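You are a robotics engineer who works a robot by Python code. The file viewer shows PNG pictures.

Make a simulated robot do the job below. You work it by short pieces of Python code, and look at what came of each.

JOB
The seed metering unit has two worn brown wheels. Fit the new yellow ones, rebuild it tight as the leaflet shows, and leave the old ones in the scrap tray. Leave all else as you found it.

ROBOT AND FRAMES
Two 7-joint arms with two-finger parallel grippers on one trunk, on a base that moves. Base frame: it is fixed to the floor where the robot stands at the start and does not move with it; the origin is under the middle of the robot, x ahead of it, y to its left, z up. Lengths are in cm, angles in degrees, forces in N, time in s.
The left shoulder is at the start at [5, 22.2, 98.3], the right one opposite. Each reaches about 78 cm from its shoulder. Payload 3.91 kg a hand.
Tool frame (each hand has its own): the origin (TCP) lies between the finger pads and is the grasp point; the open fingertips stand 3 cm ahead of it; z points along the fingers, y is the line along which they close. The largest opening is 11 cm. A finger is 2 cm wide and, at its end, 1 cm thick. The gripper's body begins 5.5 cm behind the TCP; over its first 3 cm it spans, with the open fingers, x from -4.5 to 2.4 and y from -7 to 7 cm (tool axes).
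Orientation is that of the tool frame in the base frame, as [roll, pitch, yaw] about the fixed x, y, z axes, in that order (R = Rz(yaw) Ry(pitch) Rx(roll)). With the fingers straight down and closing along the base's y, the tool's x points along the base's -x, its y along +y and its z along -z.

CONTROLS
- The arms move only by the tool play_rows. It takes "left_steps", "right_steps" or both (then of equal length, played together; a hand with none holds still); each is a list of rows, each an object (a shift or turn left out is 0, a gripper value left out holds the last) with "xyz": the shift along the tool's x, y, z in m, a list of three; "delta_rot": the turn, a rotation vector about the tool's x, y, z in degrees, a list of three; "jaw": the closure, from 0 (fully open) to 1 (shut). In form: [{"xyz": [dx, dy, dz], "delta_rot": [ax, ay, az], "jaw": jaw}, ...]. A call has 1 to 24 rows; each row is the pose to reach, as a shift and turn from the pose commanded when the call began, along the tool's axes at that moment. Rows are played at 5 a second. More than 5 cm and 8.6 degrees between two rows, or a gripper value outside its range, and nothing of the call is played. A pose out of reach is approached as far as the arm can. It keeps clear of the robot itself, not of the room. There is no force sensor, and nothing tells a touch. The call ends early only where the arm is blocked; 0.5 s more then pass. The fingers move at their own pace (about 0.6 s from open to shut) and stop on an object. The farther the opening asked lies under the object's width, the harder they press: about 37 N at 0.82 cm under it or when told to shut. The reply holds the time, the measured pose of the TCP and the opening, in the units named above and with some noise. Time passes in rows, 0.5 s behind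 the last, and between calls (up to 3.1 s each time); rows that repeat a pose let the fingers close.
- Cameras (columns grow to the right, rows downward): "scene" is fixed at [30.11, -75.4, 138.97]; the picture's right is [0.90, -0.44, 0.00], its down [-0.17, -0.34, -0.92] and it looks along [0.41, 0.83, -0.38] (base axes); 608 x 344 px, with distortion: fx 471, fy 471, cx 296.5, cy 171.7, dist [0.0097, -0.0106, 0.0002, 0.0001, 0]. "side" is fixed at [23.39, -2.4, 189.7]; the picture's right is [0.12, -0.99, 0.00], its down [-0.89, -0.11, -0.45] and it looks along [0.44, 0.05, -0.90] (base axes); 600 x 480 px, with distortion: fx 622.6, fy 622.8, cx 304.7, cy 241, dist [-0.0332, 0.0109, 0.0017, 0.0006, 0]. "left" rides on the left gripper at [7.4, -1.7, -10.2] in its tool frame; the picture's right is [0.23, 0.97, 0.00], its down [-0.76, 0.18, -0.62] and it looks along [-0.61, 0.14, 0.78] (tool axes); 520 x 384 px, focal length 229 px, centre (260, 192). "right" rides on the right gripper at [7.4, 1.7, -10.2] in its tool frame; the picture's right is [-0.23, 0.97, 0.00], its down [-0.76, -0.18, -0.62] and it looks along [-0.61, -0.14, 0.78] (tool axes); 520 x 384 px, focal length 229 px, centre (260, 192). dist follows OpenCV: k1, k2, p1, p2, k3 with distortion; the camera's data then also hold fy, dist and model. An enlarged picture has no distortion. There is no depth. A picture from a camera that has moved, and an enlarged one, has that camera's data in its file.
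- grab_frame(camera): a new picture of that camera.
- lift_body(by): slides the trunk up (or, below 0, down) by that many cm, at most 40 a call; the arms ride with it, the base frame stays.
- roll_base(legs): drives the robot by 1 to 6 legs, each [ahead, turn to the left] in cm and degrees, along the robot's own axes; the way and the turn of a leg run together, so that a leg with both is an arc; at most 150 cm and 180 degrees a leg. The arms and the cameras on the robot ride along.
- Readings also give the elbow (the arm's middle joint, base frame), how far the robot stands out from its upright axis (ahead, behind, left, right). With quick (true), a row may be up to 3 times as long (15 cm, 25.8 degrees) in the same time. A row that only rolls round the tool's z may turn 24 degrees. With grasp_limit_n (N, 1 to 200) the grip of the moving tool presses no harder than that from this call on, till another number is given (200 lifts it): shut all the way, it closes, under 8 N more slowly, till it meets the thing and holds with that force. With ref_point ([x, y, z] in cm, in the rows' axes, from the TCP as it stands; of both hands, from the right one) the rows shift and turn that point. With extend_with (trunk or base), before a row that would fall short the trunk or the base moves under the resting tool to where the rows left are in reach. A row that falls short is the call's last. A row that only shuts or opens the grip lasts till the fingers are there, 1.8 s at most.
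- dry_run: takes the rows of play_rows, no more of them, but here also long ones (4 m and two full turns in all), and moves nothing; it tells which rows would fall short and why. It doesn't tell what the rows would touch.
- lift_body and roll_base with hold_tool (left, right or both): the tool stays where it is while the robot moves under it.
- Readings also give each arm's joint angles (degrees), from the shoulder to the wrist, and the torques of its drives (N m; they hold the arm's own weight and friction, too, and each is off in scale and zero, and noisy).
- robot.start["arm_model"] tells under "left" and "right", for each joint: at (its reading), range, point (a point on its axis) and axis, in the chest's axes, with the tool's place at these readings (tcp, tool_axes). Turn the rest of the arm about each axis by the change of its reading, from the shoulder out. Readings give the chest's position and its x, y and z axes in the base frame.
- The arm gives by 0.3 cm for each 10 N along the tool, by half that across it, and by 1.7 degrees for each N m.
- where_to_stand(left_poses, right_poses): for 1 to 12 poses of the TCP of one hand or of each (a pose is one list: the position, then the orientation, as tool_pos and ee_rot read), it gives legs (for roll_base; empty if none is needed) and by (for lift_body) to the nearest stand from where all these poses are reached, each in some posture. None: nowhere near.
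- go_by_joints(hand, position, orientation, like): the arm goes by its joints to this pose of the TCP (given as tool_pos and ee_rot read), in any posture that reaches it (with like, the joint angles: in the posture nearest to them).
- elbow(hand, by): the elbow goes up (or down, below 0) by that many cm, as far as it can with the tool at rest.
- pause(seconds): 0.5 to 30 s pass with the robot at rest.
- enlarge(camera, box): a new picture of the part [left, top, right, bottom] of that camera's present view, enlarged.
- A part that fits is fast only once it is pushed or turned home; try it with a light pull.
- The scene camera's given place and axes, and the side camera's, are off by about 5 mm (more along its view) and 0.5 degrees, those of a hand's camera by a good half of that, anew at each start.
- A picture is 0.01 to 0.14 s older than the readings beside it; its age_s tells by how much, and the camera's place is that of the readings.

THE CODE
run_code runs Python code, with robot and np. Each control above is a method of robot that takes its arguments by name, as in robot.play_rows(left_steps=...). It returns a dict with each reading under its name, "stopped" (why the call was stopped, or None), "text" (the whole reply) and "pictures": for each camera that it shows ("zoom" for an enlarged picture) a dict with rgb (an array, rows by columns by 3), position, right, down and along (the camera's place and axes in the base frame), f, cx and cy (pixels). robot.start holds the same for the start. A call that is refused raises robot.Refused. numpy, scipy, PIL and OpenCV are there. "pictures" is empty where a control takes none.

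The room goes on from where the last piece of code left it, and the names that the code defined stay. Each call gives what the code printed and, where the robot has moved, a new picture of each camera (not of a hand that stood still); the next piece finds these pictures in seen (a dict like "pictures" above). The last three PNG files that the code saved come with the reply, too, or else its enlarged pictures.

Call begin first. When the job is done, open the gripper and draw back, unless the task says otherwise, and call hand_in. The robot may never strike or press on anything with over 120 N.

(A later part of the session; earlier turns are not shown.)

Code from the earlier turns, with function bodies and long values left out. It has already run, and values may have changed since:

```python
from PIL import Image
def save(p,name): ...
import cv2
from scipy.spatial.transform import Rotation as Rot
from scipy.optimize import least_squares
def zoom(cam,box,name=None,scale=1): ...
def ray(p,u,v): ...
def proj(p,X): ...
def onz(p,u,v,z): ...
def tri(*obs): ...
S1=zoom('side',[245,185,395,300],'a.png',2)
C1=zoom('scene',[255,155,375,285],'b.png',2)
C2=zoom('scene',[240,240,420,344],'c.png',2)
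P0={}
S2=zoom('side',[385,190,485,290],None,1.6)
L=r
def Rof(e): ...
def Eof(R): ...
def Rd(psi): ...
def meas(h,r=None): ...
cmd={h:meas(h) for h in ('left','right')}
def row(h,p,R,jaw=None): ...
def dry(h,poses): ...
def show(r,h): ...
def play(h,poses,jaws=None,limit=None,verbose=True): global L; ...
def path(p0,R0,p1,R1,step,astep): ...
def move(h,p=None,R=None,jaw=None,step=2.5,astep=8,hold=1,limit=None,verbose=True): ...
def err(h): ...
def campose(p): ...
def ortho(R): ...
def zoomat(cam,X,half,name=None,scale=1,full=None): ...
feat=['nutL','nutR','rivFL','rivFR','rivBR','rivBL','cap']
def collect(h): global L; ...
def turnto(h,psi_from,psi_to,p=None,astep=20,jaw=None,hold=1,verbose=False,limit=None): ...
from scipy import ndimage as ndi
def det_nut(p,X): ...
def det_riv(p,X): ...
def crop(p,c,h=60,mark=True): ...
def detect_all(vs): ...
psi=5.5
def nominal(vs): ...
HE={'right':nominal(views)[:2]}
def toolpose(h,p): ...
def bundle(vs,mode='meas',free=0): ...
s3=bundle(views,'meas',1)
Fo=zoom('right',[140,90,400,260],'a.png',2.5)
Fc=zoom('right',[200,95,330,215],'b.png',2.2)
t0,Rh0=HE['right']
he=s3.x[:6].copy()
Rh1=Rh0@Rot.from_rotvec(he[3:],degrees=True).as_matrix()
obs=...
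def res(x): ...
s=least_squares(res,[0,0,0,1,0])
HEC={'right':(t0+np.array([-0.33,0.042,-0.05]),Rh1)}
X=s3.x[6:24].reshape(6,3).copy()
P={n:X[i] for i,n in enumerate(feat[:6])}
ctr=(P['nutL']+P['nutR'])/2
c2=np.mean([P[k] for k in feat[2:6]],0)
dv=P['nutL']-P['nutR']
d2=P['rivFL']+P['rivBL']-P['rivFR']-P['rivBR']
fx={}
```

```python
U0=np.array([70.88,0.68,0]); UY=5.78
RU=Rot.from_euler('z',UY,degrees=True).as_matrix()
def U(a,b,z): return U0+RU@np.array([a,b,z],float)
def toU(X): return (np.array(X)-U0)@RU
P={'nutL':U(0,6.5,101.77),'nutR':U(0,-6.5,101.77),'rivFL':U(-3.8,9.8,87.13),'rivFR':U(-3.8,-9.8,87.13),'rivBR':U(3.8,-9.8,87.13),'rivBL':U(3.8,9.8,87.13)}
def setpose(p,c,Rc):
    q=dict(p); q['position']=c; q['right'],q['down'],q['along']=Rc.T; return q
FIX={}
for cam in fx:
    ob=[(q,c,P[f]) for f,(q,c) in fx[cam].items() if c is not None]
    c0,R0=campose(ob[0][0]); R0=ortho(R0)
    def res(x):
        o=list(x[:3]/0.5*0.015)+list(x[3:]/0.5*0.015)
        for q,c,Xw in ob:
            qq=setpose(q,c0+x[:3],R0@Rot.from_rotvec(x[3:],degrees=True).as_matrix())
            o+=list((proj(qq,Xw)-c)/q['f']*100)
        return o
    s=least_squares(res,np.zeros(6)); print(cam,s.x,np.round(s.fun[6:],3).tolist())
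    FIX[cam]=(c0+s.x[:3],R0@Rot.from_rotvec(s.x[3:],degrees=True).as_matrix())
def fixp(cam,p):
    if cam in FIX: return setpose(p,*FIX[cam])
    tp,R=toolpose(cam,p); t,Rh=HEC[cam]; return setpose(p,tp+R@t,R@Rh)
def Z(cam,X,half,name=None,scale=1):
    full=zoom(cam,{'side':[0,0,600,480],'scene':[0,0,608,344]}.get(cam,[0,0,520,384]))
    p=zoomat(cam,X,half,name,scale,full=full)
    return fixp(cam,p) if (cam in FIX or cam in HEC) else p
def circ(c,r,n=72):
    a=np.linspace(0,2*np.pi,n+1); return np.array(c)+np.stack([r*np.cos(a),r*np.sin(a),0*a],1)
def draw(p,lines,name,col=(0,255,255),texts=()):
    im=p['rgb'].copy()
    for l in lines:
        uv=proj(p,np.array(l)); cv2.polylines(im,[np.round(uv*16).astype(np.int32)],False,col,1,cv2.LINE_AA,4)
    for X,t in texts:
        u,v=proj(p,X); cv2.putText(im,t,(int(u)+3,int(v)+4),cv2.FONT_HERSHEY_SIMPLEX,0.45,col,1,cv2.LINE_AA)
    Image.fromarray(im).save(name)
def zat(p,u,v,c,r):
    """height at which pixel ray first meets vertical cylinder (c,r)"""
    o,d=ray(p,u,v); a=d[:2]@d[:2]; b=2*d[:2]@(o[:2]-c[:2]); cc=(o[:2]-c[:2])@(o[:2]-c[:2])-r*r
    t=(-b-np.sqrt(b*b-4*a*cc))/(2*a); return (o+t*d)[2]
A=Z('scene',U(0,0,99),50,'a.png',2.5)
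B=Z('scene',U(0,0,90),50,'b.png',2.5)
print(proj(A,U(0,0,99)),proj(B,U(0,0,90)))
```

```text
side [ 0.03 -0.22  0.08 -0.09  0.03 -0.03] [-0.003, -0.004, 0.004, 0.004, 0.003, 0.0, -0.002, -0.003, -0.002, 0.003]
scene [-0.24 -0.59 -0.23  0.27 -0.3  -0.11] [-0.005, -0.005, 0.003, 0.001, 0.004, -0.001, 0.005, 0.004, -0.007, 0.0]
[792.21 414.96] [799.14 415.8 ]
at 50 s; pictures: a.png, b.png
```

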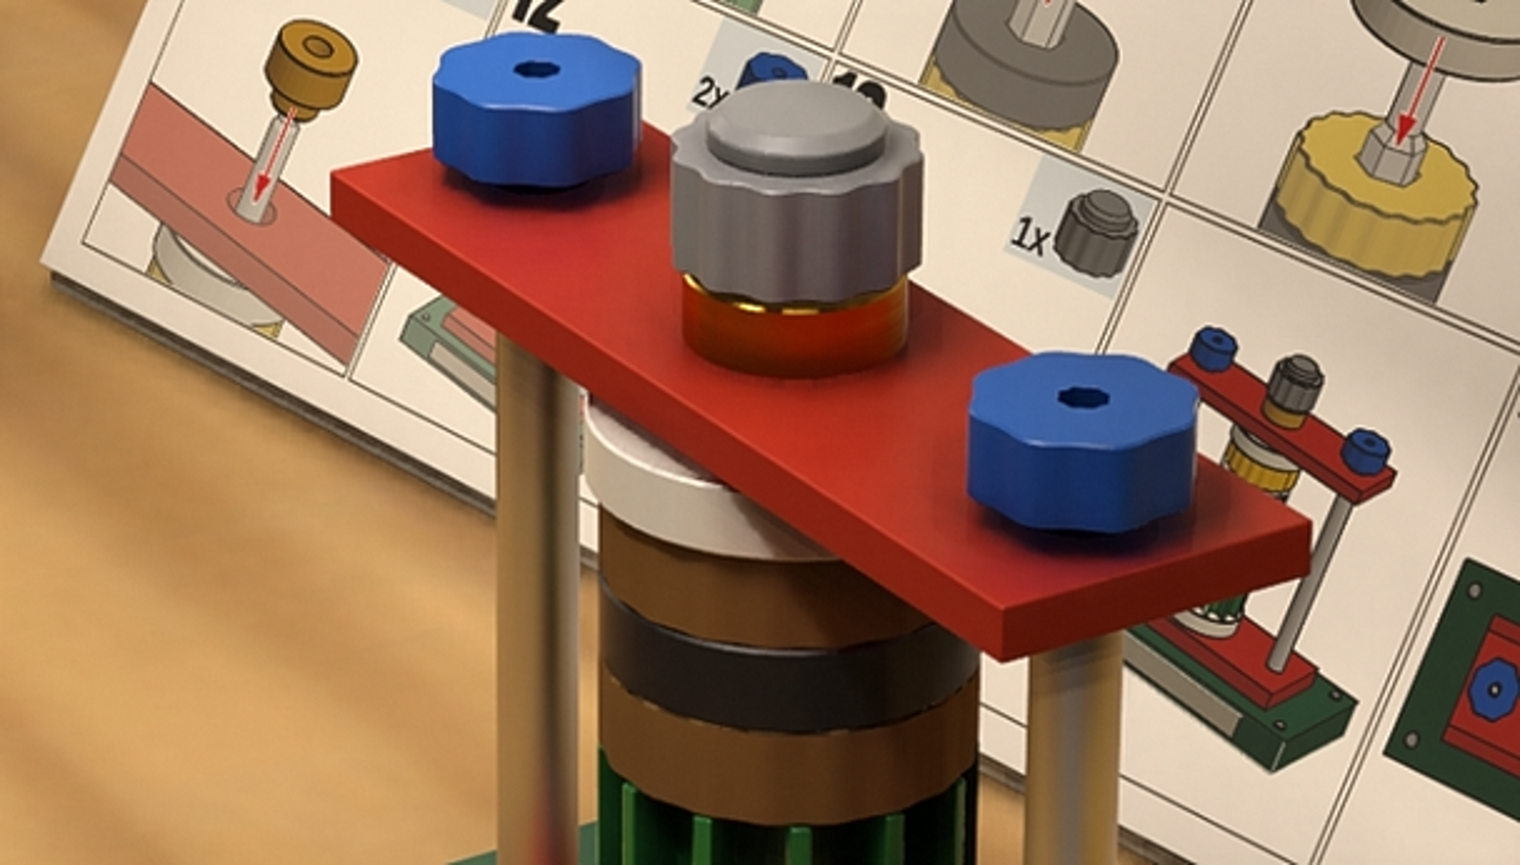

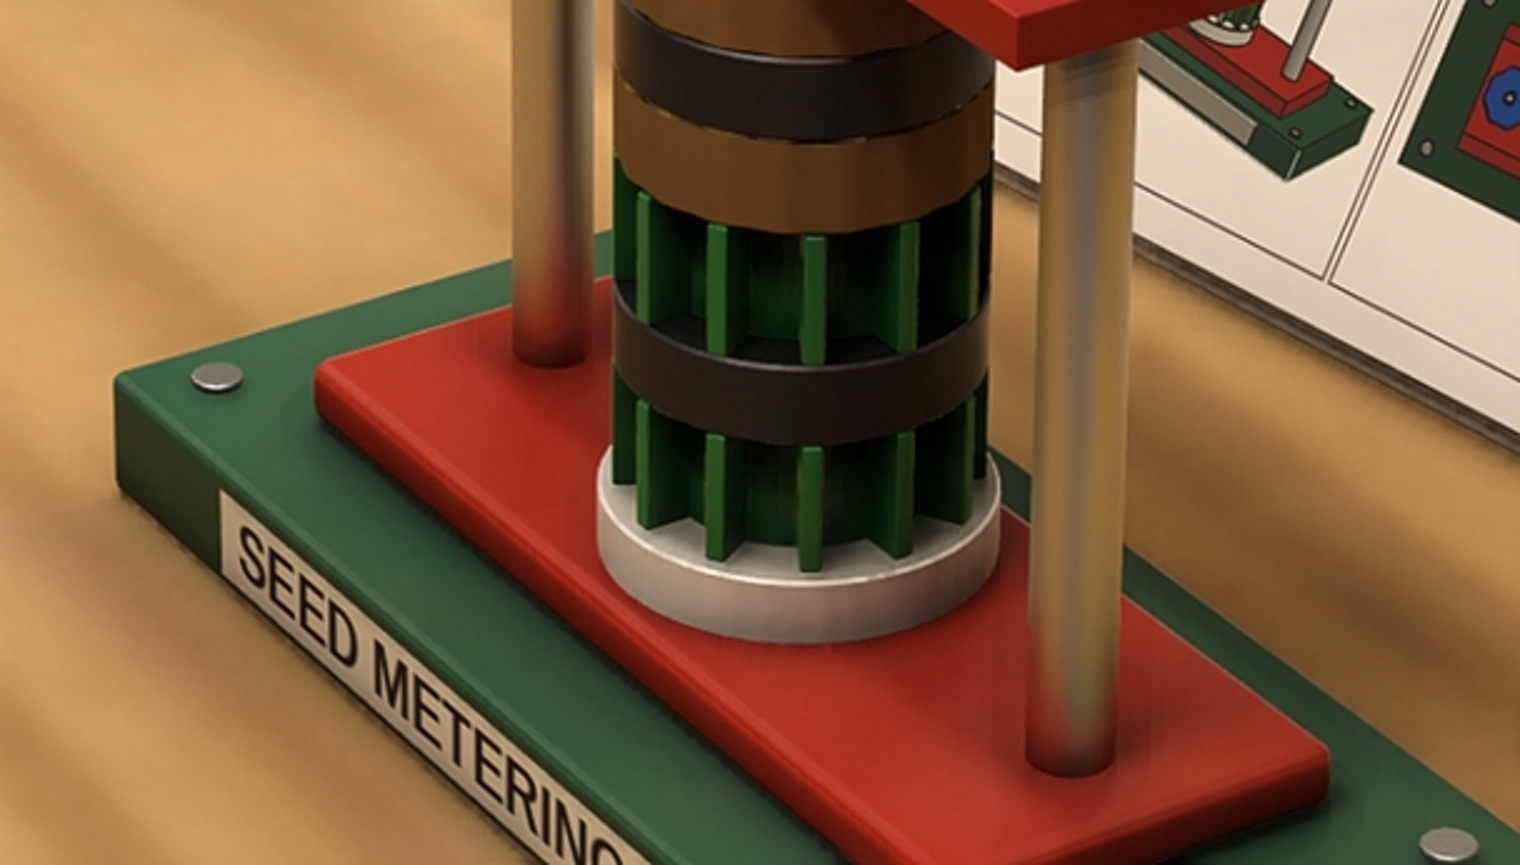

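```python
def dia(p,u0,u1,X):
    return (u1-u0)/p['f']*((np.array(X)-p['position'])@p['along'])
c=U(0,0,0)
print('dia: cap',dia(A,671,923,U(0,0,102)),'bush',dia(A,683,909,U(0,0,100.5)),'nutR',dia(A,968,1198,P['nutR']),'wheel',dia(A,600,979,U(0,0,96)),'washer',dia(B,597,1001,U(0,0,88.5)),'post',dia(B,1027,1116,U(0,-6.5,88.5)))
for n,v,r in [('cap top',None,0),('cap knurl top',194,1.55),('cap bot',304,1.55),('bush bot',378,1.45),('washer bot',560,2.7),('br2 bot',650,2.5),('blk bot',732,2.5),('br1 bot',825,2.5)]:
    if v: print(n,zat(A,797,v,c,r))
for n,v,r in [('blk bot',143,2.5),('br1 bot',235,2.5),('g2 bot',365,2.5),('blk1 bot',445,2.5),('w top',582,2.7),('w bot',644,2.7)]: print(n,zat(B,805,v,c,r))
print('washer top',zat(A,700,480,c,2.7),zat(A,700,549,c,2.7))
print('nut',zat(A,1085,448,U(0,-6.5,0),1.35),zat(A,1085,531,U(0,-6.5,0),1.35))
S1f=fixp('side',S1)
for n,a,b in [('plFR',(995,443),(1002,608)),('plFRb',(993,458),(1001,661)),('plFL',(185,430),(331,173)),('plBR',(989,238),(1311,519)),('cap',(593,252),(797,117))]:
    X,e=tri((S1f,*a),(A,*b)); print(n,toU(X),e)
C1f=fixp('scene',C1); C2f=fixp('scene',C2); S2f=fixp('side',S2)
print('table',tri((S1f,1060,846),(C1f,644,678)))
print('Y',tri((S2f,383,488),(C2f,904,298)), tri((S2f,356,196),(C2f,1115,206)))
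print('board',tri((S2f,208,685),(C2f,681,320)), tri((S2f,738,694),(C2f,984,581)),tri((S2f,737,709),(C2f,982,606)))
```

```text
dia: cap 3.327045060143757 bush 3.001788459943357 nutR 2.8749511453384855 wheel 5.124580281367124 washer 5.6235872032289445 post 1.1752253299674564
cap knurl top 102.85440915119494
cap bot 101.2986418204936
bush bot 100.19564505979857
washer bot 98.15403407726032
br2 bot 96.74531786278851
blk bot 95.53737524544987
br1 bot 94.15298775442884
blk bot 95.5074726801046
br1 bot 94.13805008422719
g2 bot 92.1770141089531
blk1 bot 90.95481392359628
w top 88.95223752140328
w bot 87.98298639781845
washer top 99.15577846387933 98.16082684396318
nut 101.6941699531335 100.5626359154671
plFR [ -2.37  -8.18 100.16] [0.01, 0.01]
plFRb [-2.36 -8.2  99.45] [0.02, 0.02]
plFL [ -2.36   8.16 100.14] [0.0, 0.0]
plBR [  2.35  -8.19 100.18] [0.0, 0.0]
cap [  0.09   0.03 103.3 ] [0.06, 0.06]
table (array([ 67.06, -10.76,  85.19]), [0.04, 0.04])
Y (array([ 73.83, -18.24,  87.42]), [0.02, 0.02]) (array([ 81.69, -17.31,  87.45]), [0.0, 0.0])
board (array([ 69.01, -14.57,  85.81]), [0.02, 0.02]) (array([ 70.22, -27.  ,  85.88]), [0.0, 0.0]) (array([ 70.12, -27.13,  85.24]), [0.0, 0.0])
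at 50 s; pictures: none, as the robot has not moved
```

```python
def J(w): return 1-w/11.0
def locate(obs,h='right',verbose=True):
    """obs: (zoom, uv, X). returns true tool pose, priors: mean of reading and picture pose"""
    p0,R0=toolpose(h,obs[0][0]); pm,Rm=meas(h)
    p0=(p0+pm)/2; R0=ortho(R0+Rm); t,Rh=HEC[h]
    def res(x):
        R=Rot.from_rotvec(x[3:],degrees=True).as_matrix()@R0; c=p0+x[:3]+R@t; Rc=R@Rh
        o=list(x[:3]/np.array([.3,.3,.05])*.006)+list(x[3:]/0.07*.006)
        for z,uv,X in obs:
            d=Rc.T@(X-c); o+=[(d[0]/d[2]-(uv[0]-z['cx'])/z['f'])*d[2],(d[1]/d[2]-(uv[1]-z['cy'])/z['f'])*d[2]]
        return o
    s=least_squares(res,np.zeros(6)); p=p0+s.x[:3]; R=Rot.from_rotvec(s.x[3:],degrees=True).as_matrix()@R0
    if verbose: print('true U',toU(p).round(3).tolist(),'true-cmd',(p-cmd[h][0]).round(3).tolist(),'rot',Rot.from_matrix(R@cmd[h][1].T).as_rotvec(degrees=True),'res',np.round(s.fun[6:],3).tolist())
    return p,R
def loc_nuts(names=('nutL','nutR')):
    obs=[]; full=robot.grab_frame(camera='right')['pictures']['right']
    for f in names:
        z=zoomat('right',P[f],44,full=full)
        if z is None: continue
        c=det_nut(z,P[f])
        if c is not None and np.linalg.norm(c-proj(fixp('right',z),P[f]))<45: obs.append((z,c,P[f]))
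    return locate(obs)
move('right',U(0,0,109),jaw=J(5.2),verbose=False)
turnto('right',psi,UY-180); psi=UY-180
move('right',U(0,0,107),step=1,hold=3); p,R=loc_nuts()
move('right',cmd['right'][0]+U(0,0,104.5)-p,step=0.6,hold=3); p,R=loc_nuts()
A=Z('scene',U(0,0,101),50,'a.png',2)
B=Z('right',U(0,0,103),110,'b.png',2)
```

```text
right t 54.7 pos [ 70.81   0.69 107.01] rot [-180.     0.1    6.1] w 5.2 q [ 118.   23. -115.   89.  -63.   79.   57.] tq [13.1   0.62  4.84 -2.42  0.14  0.03 -0.01] stop None
true U [-0.201, -0.051, 107.042] true-cmd [-0.195, -0.071, 0.042] rot [0.06 0.17 0.22] res [-0.001, -0.002, 0.001, 0.002]
right t 56.4 pos [ 70.94   0.84 104.54] rot [-180.     0.1    6.1] w 5.2 q [ 116.   23. -116.   89.  -66.   76.   57.] tq [12.85  0.61  4.91 -2.33  0.12 -0.01 -0.02] stop None
true U [-0.022, -0.006, 104.445] true-cmd [-0.216, -0.08, -0.012] rot [0.04 0.16 0.26] res [0.0, -0.002, -0.0, 0.001]
at 56 s; pictures: scene, right, side, a.png, b.png
```

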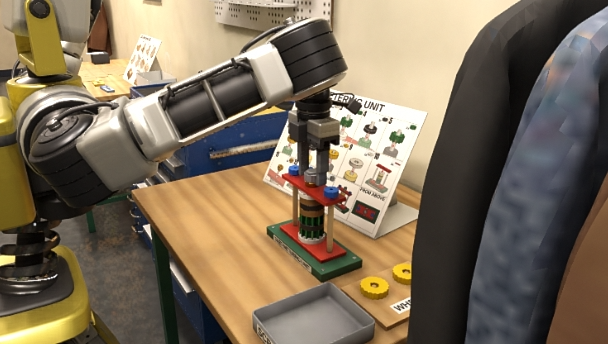

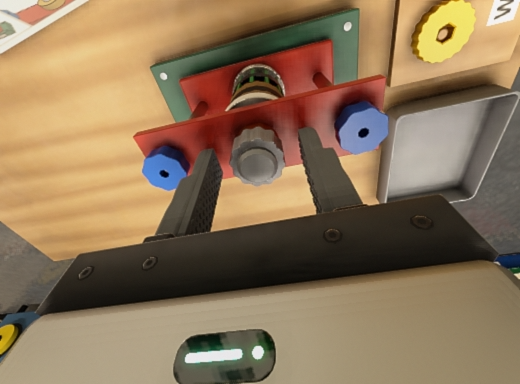

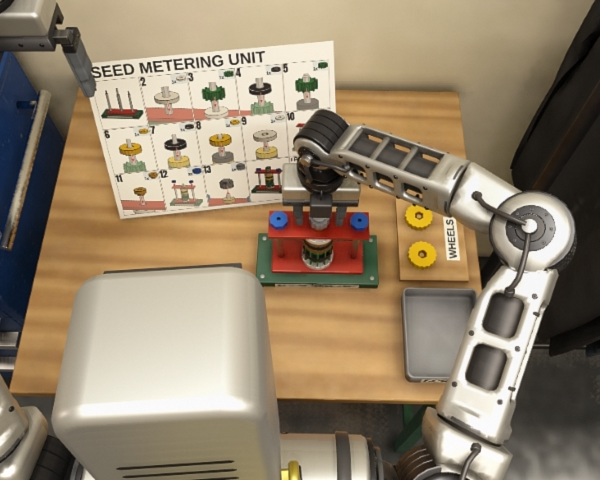

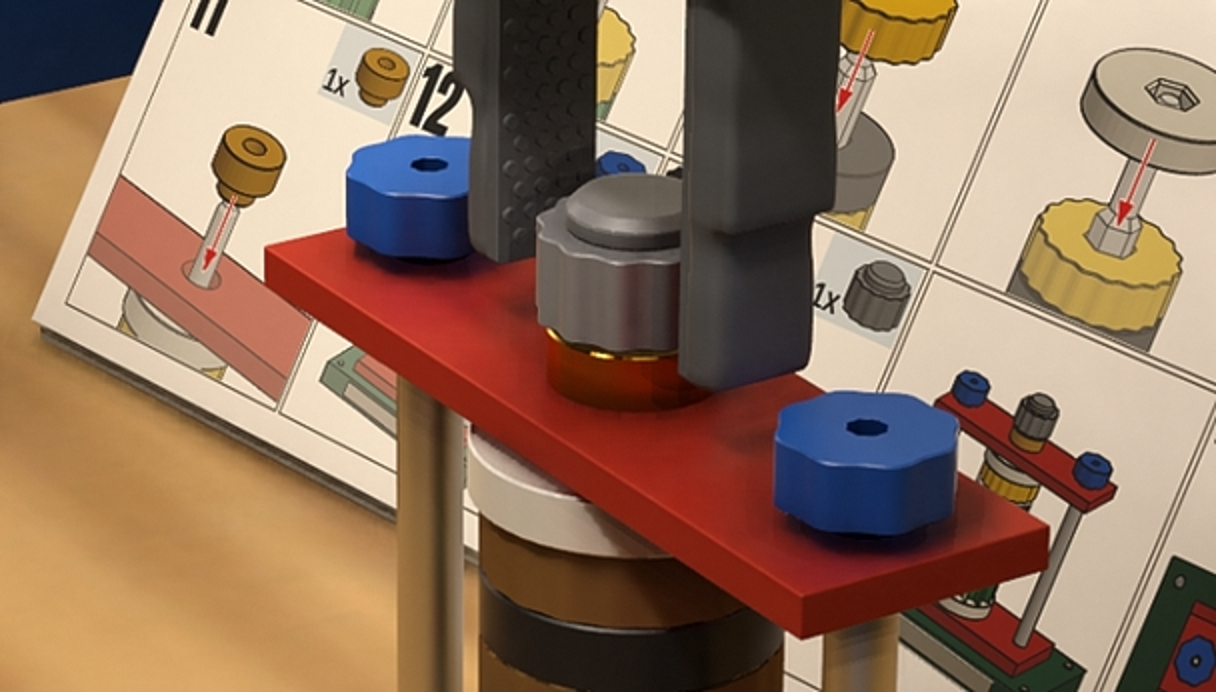

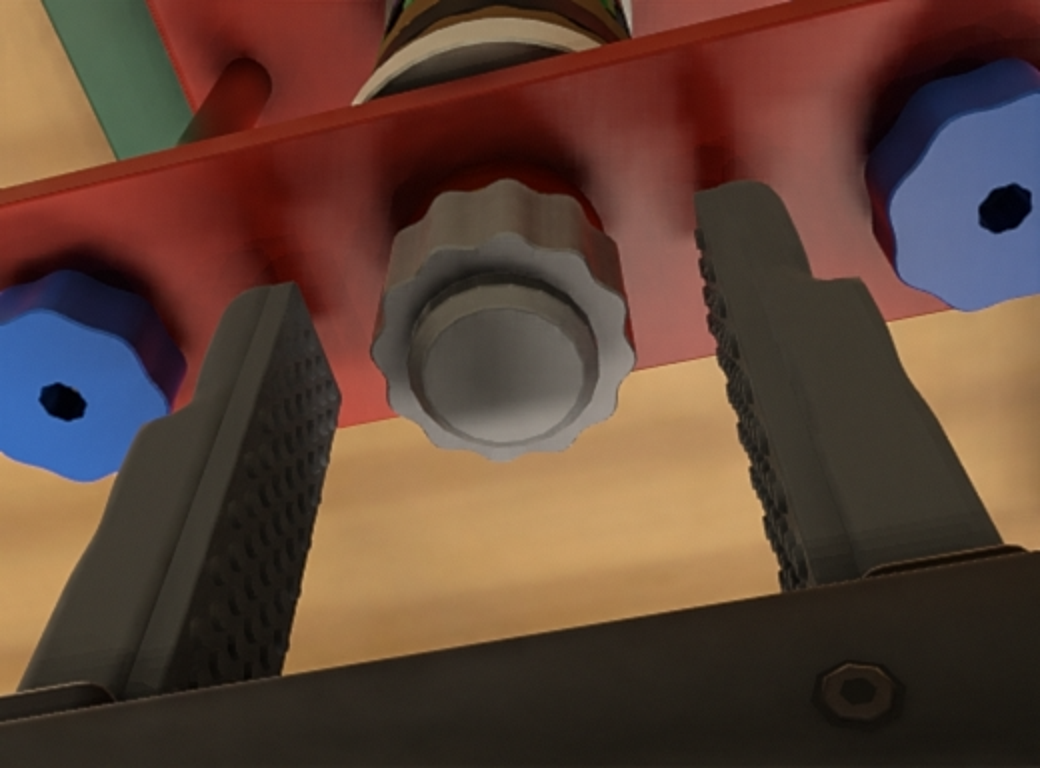

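```python
turnto('right',psi,UY-195); psi=UY-195
move('right',jaw=J(3.9),hold=1,verbose=False)
move('right',jaw=1,hold=5,limit=35); p,R=loc_nuts()
for k in range(3):
    turnto('right',psi,psi+10,astep=5,verbose=True); psi+=10; print(err('right'))
p,R=loc_nuts()
A=Z('scene',U(0,0,98),50,'a.png',2)
B=Z('right',U(0,0,103),110,'b.png',2)
```

```text
right t 59.4 pos [ 70.97   0.86 104.53] rot [-179.9    0.    -9.4] w 3.23 q [ 118.   22. -119.   89.  -63.   74.   72.] tq [12.7   0.26  4.73 -2.42  0.12 -0.01 -0.03] stop None
true U [0.009, 0.006, 104.429] true-cmd [-0.186, -0.064, -0.028] rot [ 0.12  0.02 -0.2 ] res [0.0, -0.001, -0.0, 0.001]
right t 60.2 pos [ 70.97   0.86 104.52] rot [-179.9    0.2    0.6] w 3.23 q [ 116.   23. -117.   89.  -64.   75.   62.] tq [12.35  0.56  5.18 -2.38  0.05 -0.01 -0.08] stop None
(array([-0.1 ,  0.11,  0.06]), array([ 0.1 ,  0.2 , -0.18]))
right t 60.9 pos [ 70.97   0.87 104.52] rot [-179.9    0.1   10.7] w 3.23 q [ 116.   23. -116.   89.  -66.   76.   53.] tq [12.46  0.84  5.15 -2.39  0.    0.13 -0.09] stop None
(array([-0.1 ,  0.12,  0.06]), array([ 0.08,  0.12, -0.08]))
right t 61.6 pos [ 70.97   0.87 104.52] rot [-179.9    0.1   20.8] w 3.23 q [ 115.   23. -115.   89.  -66.   77.   43.] tq [12.41  0.82  5.12 -2.25 -0.05  0.04 -0.08] stop None
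(array([-0.1 ,  0.12,  0.06]), array([0.06, 0.13, 0.02]))
true U [0.012, 0.036, 104.426] true-cmd [-0.186, -0.035, -0.032] rot [-0.17  0.18 -0.33] res [0.001, -0.015, -0.001, 0.014]
at 62 s; pictures: scene, right, side, a.png, b.png
```

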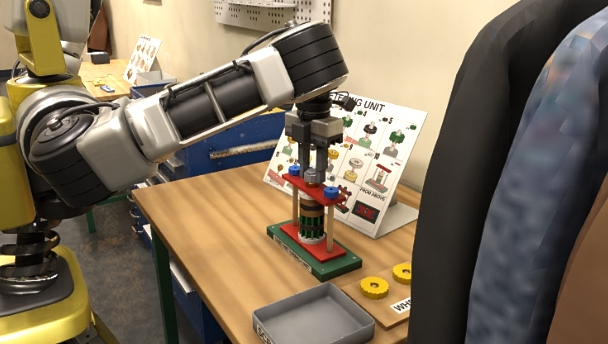

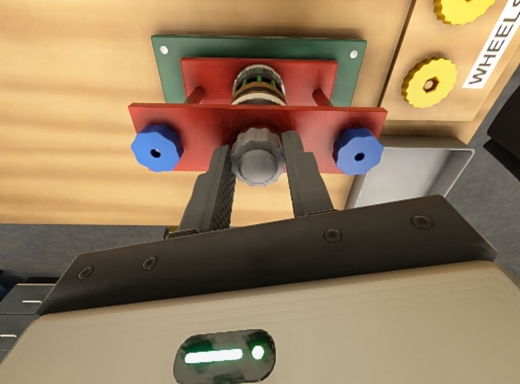

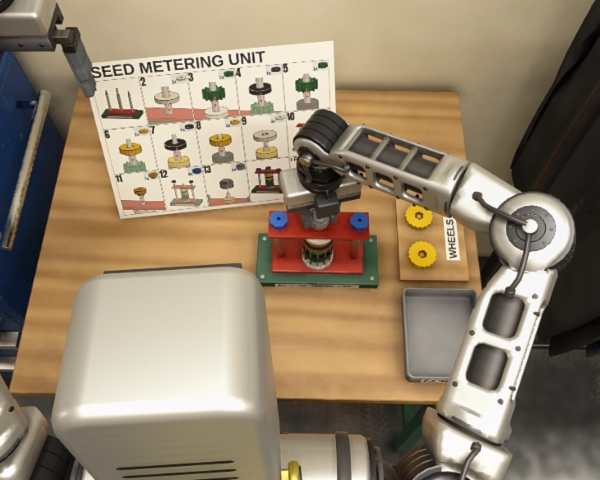

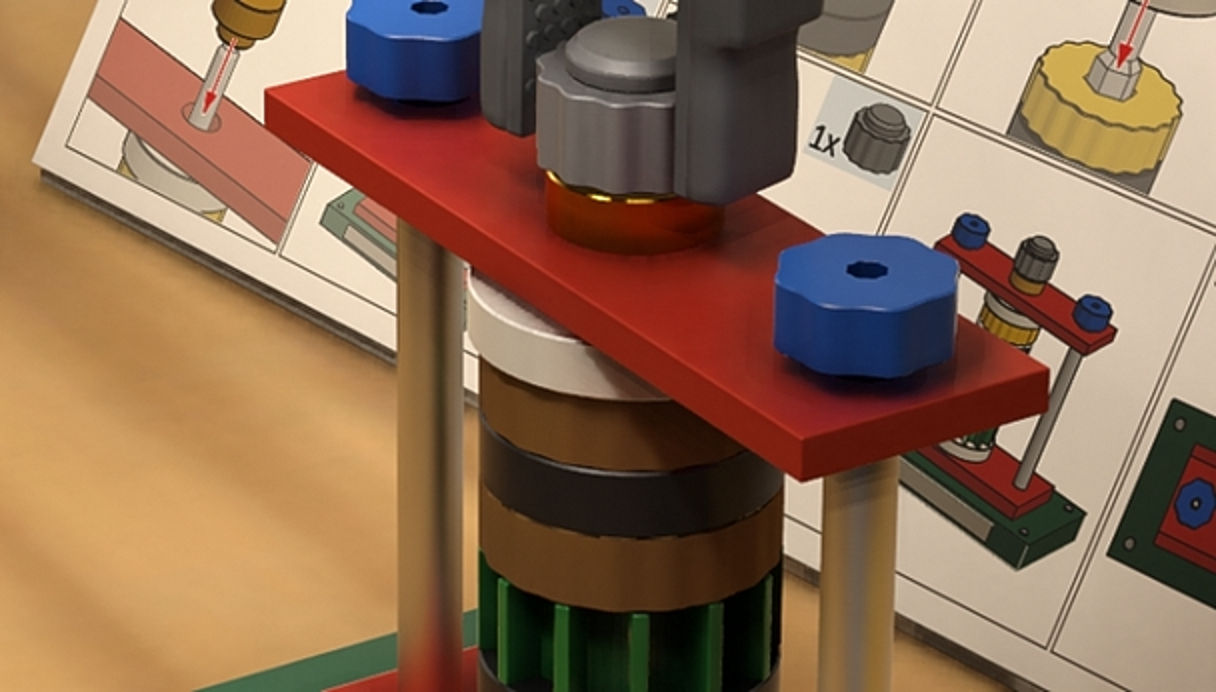

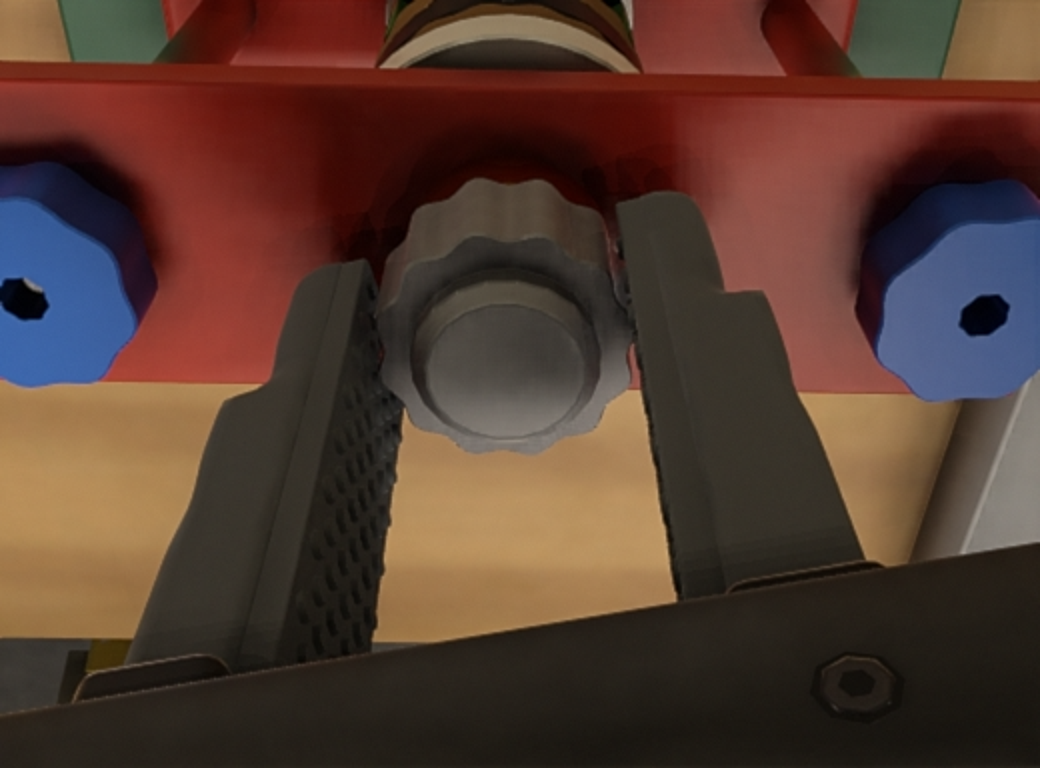

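```python
A0=A
for k in range(2):
    turnto('right',psi,psi+90,astep=12,verbose=True); psi+=90; print(err('right')); p,R=loc_nuts()
A=Z('scene',U(0,0,98),50,None,2)
Image.fromarray(np.hstack([A0['rgb'][:350,430:850],A['rgb'][:350,430:850]])).resize((1680,700),Image.BICUBIC).save('a.png')
```

```text
right t 63.5 pos [ 70.97   0.77 104.43] rot [-179.7    0.   110.9] w 3.23 q [ 108.   26. -105.   89.  -74.   84.  -45.] tq [12.93  0.98  5.51 -1.59 -0.17  0.06 -0.06] stop None
(array([-0.1 ,  0.02, -0.03]), array([-0.11,  0.28,  0.12]))
true U [0.171, 0.011, 104.52] true-cmd [-0.025, -0.044, 0.062] rot [-0.16  0.22  0.12] res [0.0, 0.0]
right t 65.4 pos [ 70.97   0.77 104.4 ] rot [-179.8   -0.4 -159.1] w 3.23 q [ 104.   26.  -99.   89.  -77.   88. -134.] tq [13.15 -0.37  5.83 -1.78 -0.18 -0.42 -0.04] stop None
(array([-0.1 ,  0.02, -0.06]), array([-0.33,  0.3 ,  0.12]))
true U [0.021, -0.037, 104.475] true-cmd [-0.17, -0.106, 0.018] rot [ 0.08  0.39 -0.45] res [0.0, 0.023, -0.001, -0.023]
at 65 s; pictures: scene, right, side, a.png
```

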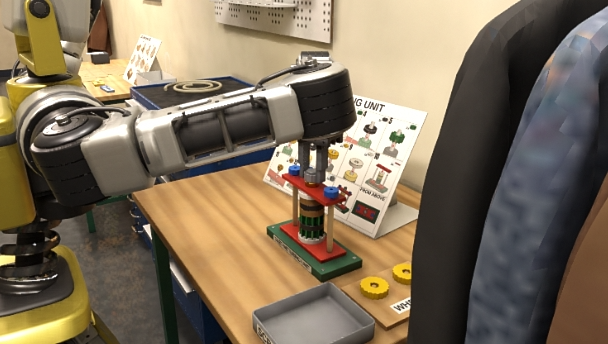

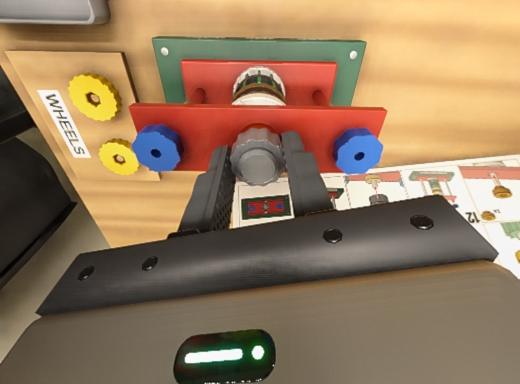

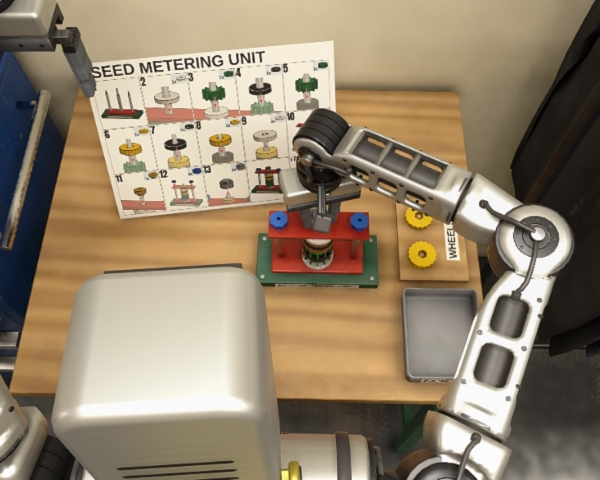

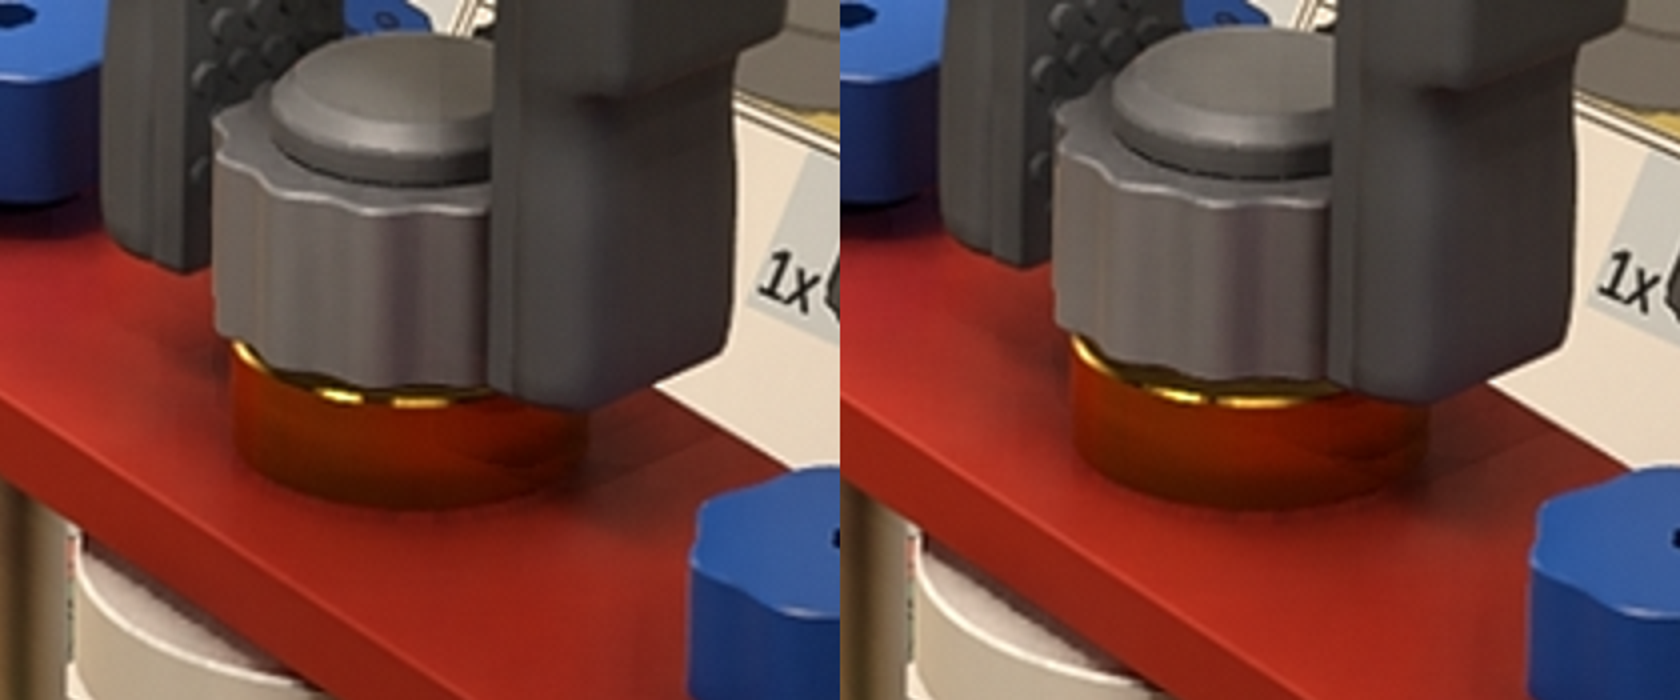

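```python
A1=A
pc=cmd['right'][0].copy()
move('right',pc+[0,0,0.25],hold=2); p,R=loc_nuts()
A=Z('scene',U(0,0,98),50,None,2)
Image.fromarray(np.hstack([A1['rgb'][:350,430:850],A['rgb'][:350,430:850]])).resize((1680,700),Image.BICUBIC).save('a.png')
```

```text
right t 66.1 pos [ 70.97   0.77 104.4 ] rot [-179.8   -0.4 -159.1] w 3.23 q [ 104.   26.  -99.   89.  -77.   88. -134.] tq [15.28  0.41  6.93 -1.76 -0.01 -0.1   0.06] stop None
true U [0.022, 0.0, 104.475] true-cmd [-0.173, -0.069, -0.233] rot [-0.23  0.35  0.14] res [0.001, 0.001, -0.001, -0.001]
at 66 s; pictures: scene, side, a.png
```

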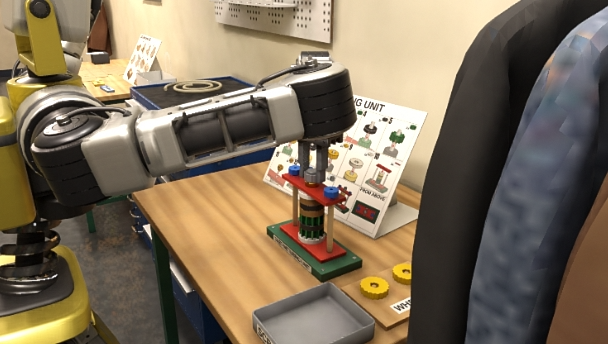

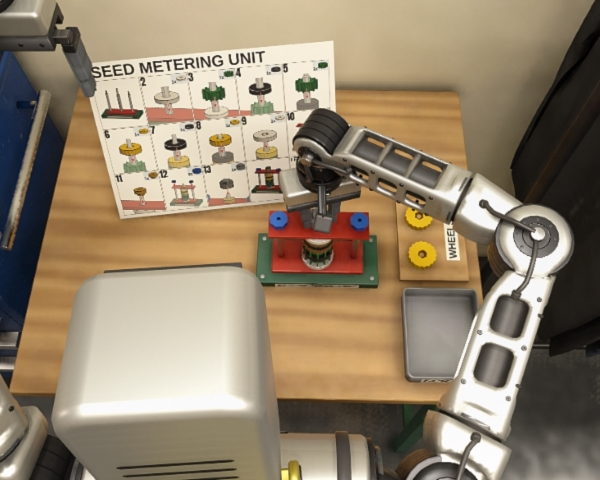

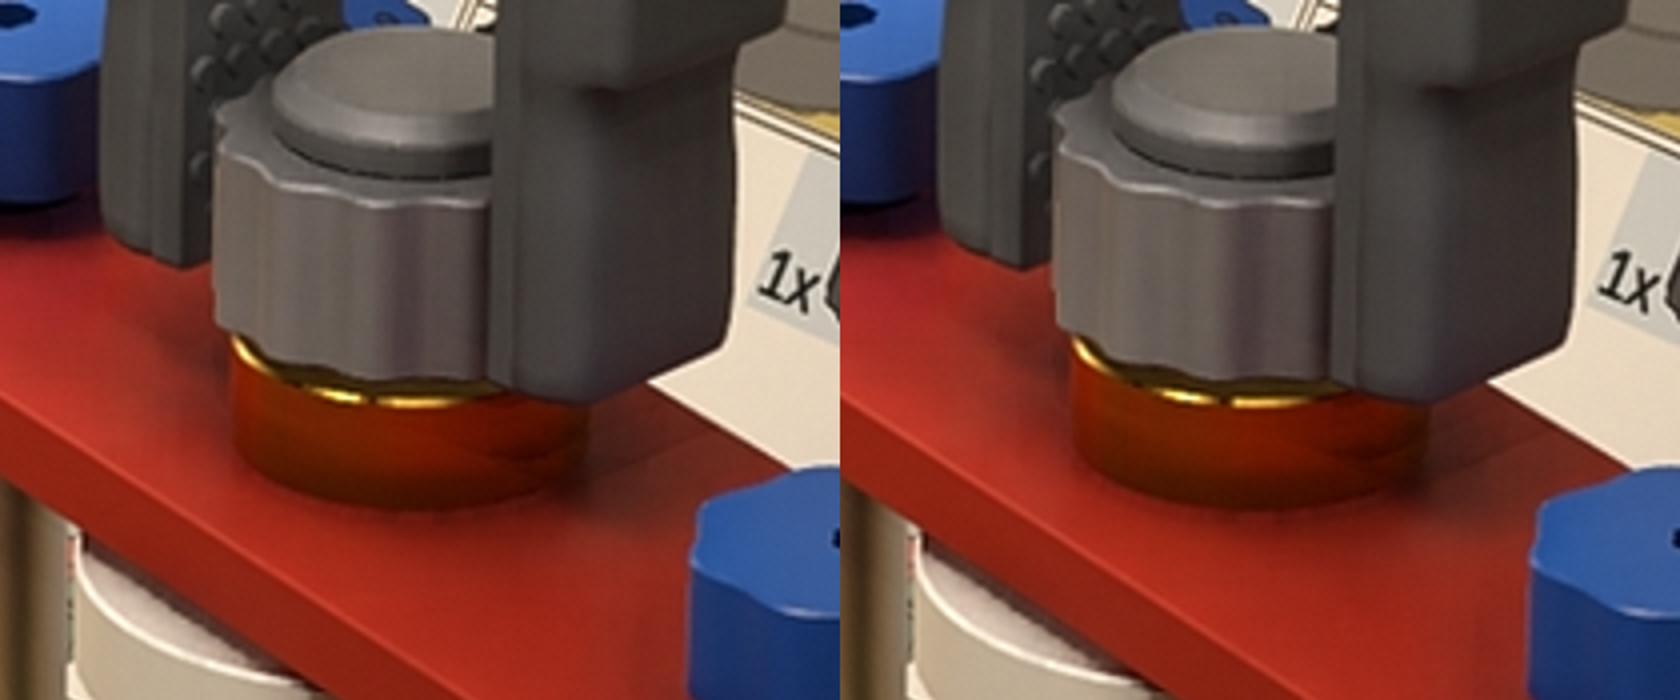

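```python
A2=A
turnto('right',psi,psi+20,astep=5,verbose=True); psi+=20; p,R=loc_nuts()
turnto('right',psi,psi-20,astep=5,verbose=True); psi-=20; p,R=loc_nuts()
A=Z('scene',U(0,0,98),50,None,2)
Image.fromarray(np.hstack([A2['rgb'][:350,430:850],A['rgb'][:350,430:850]])).resize((1680,700),Image.BICUBIC).save('a.png')
```

```text
right t 67.3 pos [ 70.96   0.75 104.48] rot [ 179.9   -0.2 -139.2] w 3.23 q [ 104.   26.  -99.   89.  -78.   88. -154.] tq [14.68  0.18  6.02 -1.72  0.11 -0.1  -0.06] stop None
true U [0.017, -0.024, 104.553] true-cmd [-0.176, -0.093, -0.154] rot [ 0.11  0.17 -0.17] res [-0.003, 0.008, 0.003, -0.008]
right t 68.5 pos [ 70.94   0.83 104.67] rot [ 179.9   -0.2 -159.2] w 3.23 q [ 104.   26. -100.   89.  -77.   87. -134.] tq [14.88  0.24  5.93 -1.58 -0.11 -0.09  0.06] stop None
true U [0.009, 0.013, 104.611] true-cmd [-0.187, -0.057, -0.097] rot [-0.18  0.15  0.4 ] res [-0.0, -0.011, 0.0, 0.011]
at 68 s; pictures: scene, side, a.png
```

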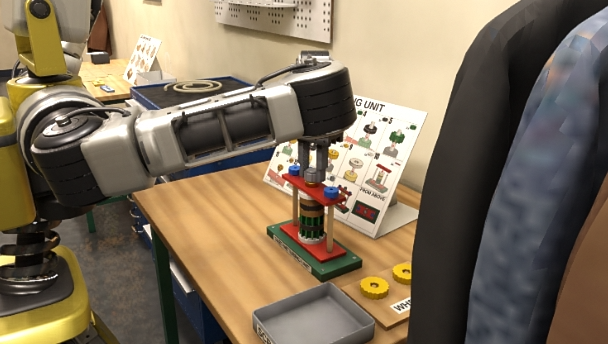

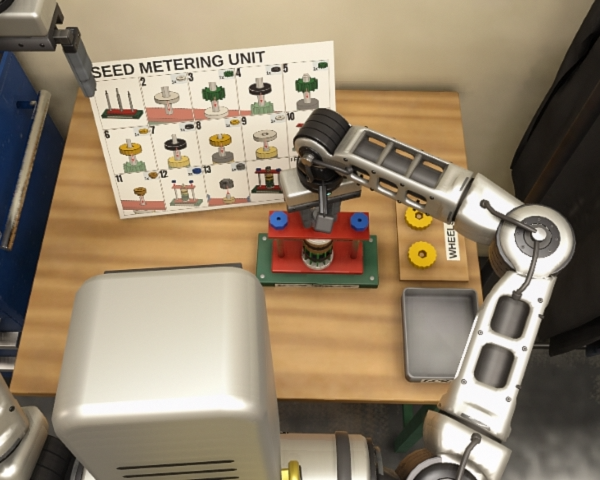

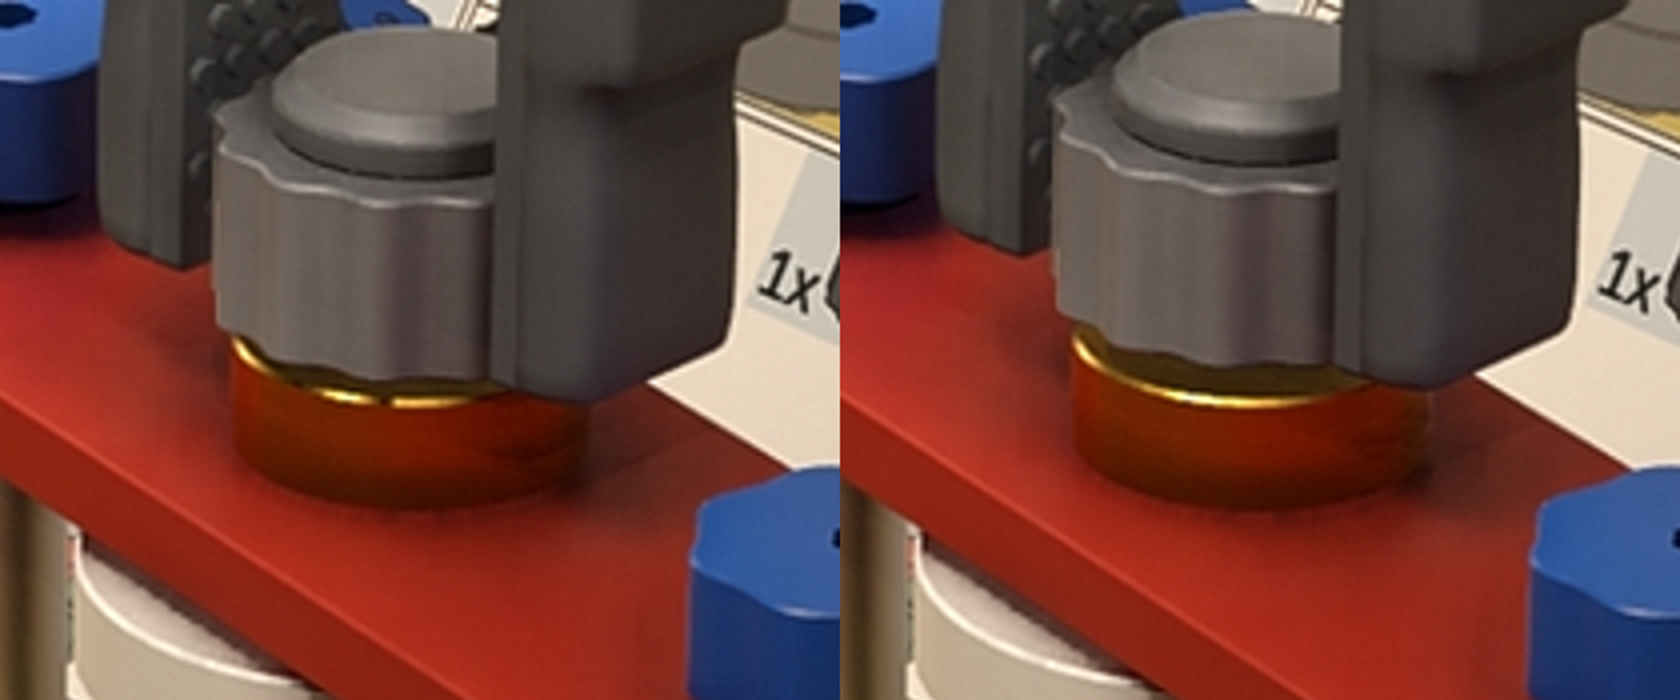

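```python
def helix(psi0,psi1,dz,n,hold=1,verbose=True):
    global psi
    p0=cmd['right'][0].copy()
    ps=[(p0+np.array([0,0,dz*k/n]),Rd(psi0+(psi1-psi0)*k/n)) for k in range(1,n+1)]; ps+=[ps[-1]]*hold
    psi=psi1
    return play('right',ps,verbose=verbose)
helix(psi,UY-45,0.7,10); print(err('right'))
helix(psi,UY,0.7,8); print(err('right')); p,R=loc_nuts()
A=Z('scene',U(0,0,101),50,'a.png',2)
```

```text
right t 70.8 pos [ 71.04   0.69 105.36] rot [-179.9   -0.3  140.7] w 3.23 q [ 107.   26. -102.   89.  -74.   86.  -75.] tq [13.24  0.62  5.65 -2.69 -0.45 -0.12  0.04] stop None
(array([-0.03, -0.06, -0.05]), array([ 0.11,  0.3 , -0.08]))
right t 72.9 pos [ 70.95   0.74 106.04] rot [-179.8   -0.1 -174.1] w 3.23 q [ 106.   26.  -99.   88.  -76.   88. -120.] tq [12.66 -0.28  5.28 -1.6   0.18 -0.06  0.01] stop None
(array([-0.12, -0.01, -0.07]), array([-0.21,  0.08,  0.12]))
true U [0.047, -0.067, 106.121] true-cmd [-0.142, -0.134, 0.014] rot [-0.21  0.09  0.18] res [0.001, -0.0, -0.001, 0.001]
at 73 s; pictures: scene, right, side, a.png
```

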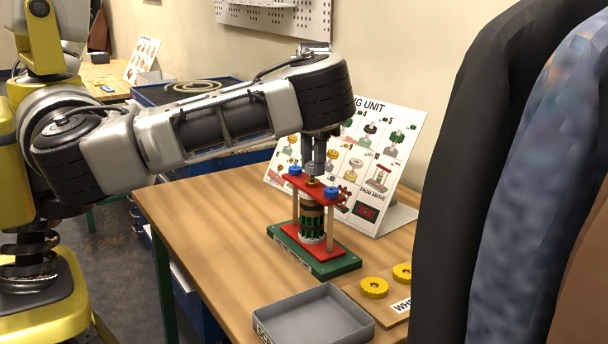

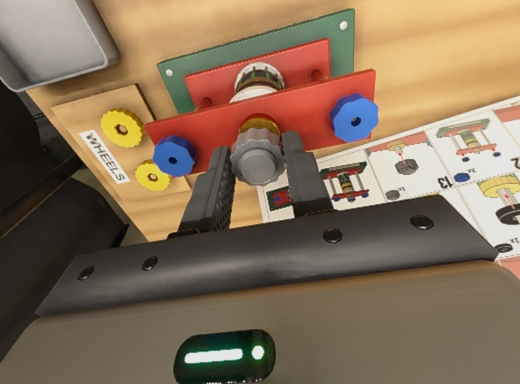

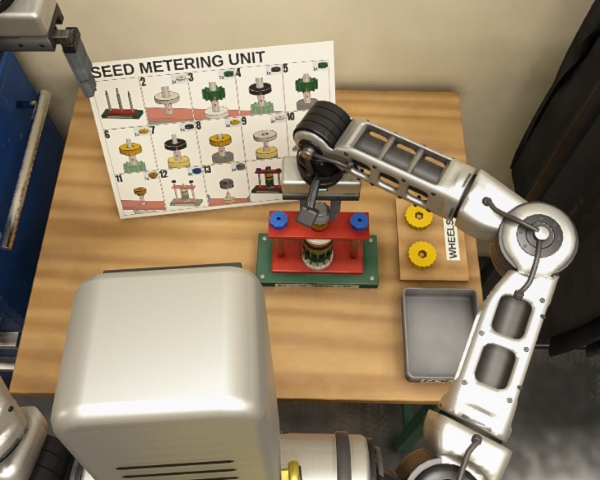

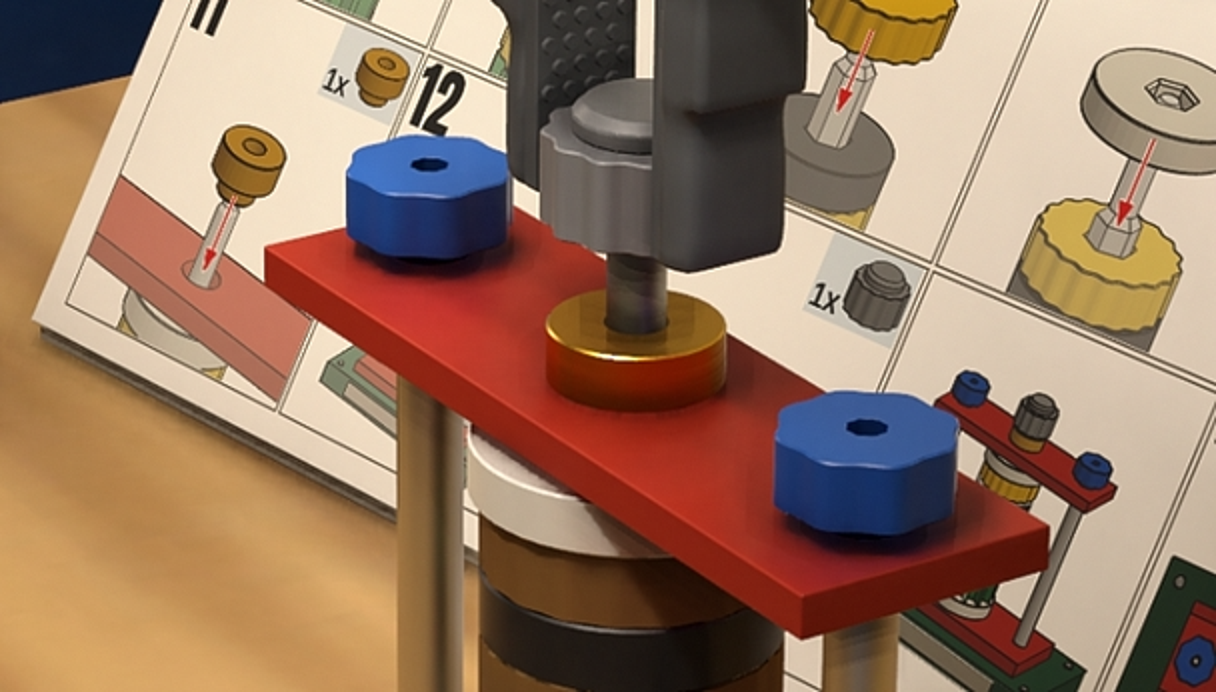

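```python
move('right',cmd['right'][0]+[0,0,1.0],step=0.25,verbose=False)
move('right',cmd['right'][0]+[0,0,2.0],step=1,verbose=False)
REF={}
REF['cap']=zoom('right',[215,115,305,195],'b.png',1.5)
A=Z('scene',U(0,0,102),50,'c.png',2)
PS=UY-90
turnto('right',psi,PS,p=U(-20,-8,110)); psi=PS
move('right',U(-20,-8,91),step=2,verbose=False)
move('right',U(-20,-8,88.9),step=0.6,hold=2); print(err('right'),L['right_elbow'])
A=Z('scene',U(-20,-8,86),50,'a.png',2)
```

```text
right t 81.7 pos [51.48 -9.19 88.94] rot [-179.8    0.2   95.7] w 3.23 q [  99.   49. -126.  138. -108.   67.    1.] tq [ 8.46 -0.04  3.65  1.34  0.18  0.    0.  ] stop None
(array([-0.31,  0.1 ,  0.04]), array([-0.22,  0.18, -0.08])) [52.91, -35.31, 120.15]
at 82 s; pictures: scene, right, side, b.png, c.png, a.png
```

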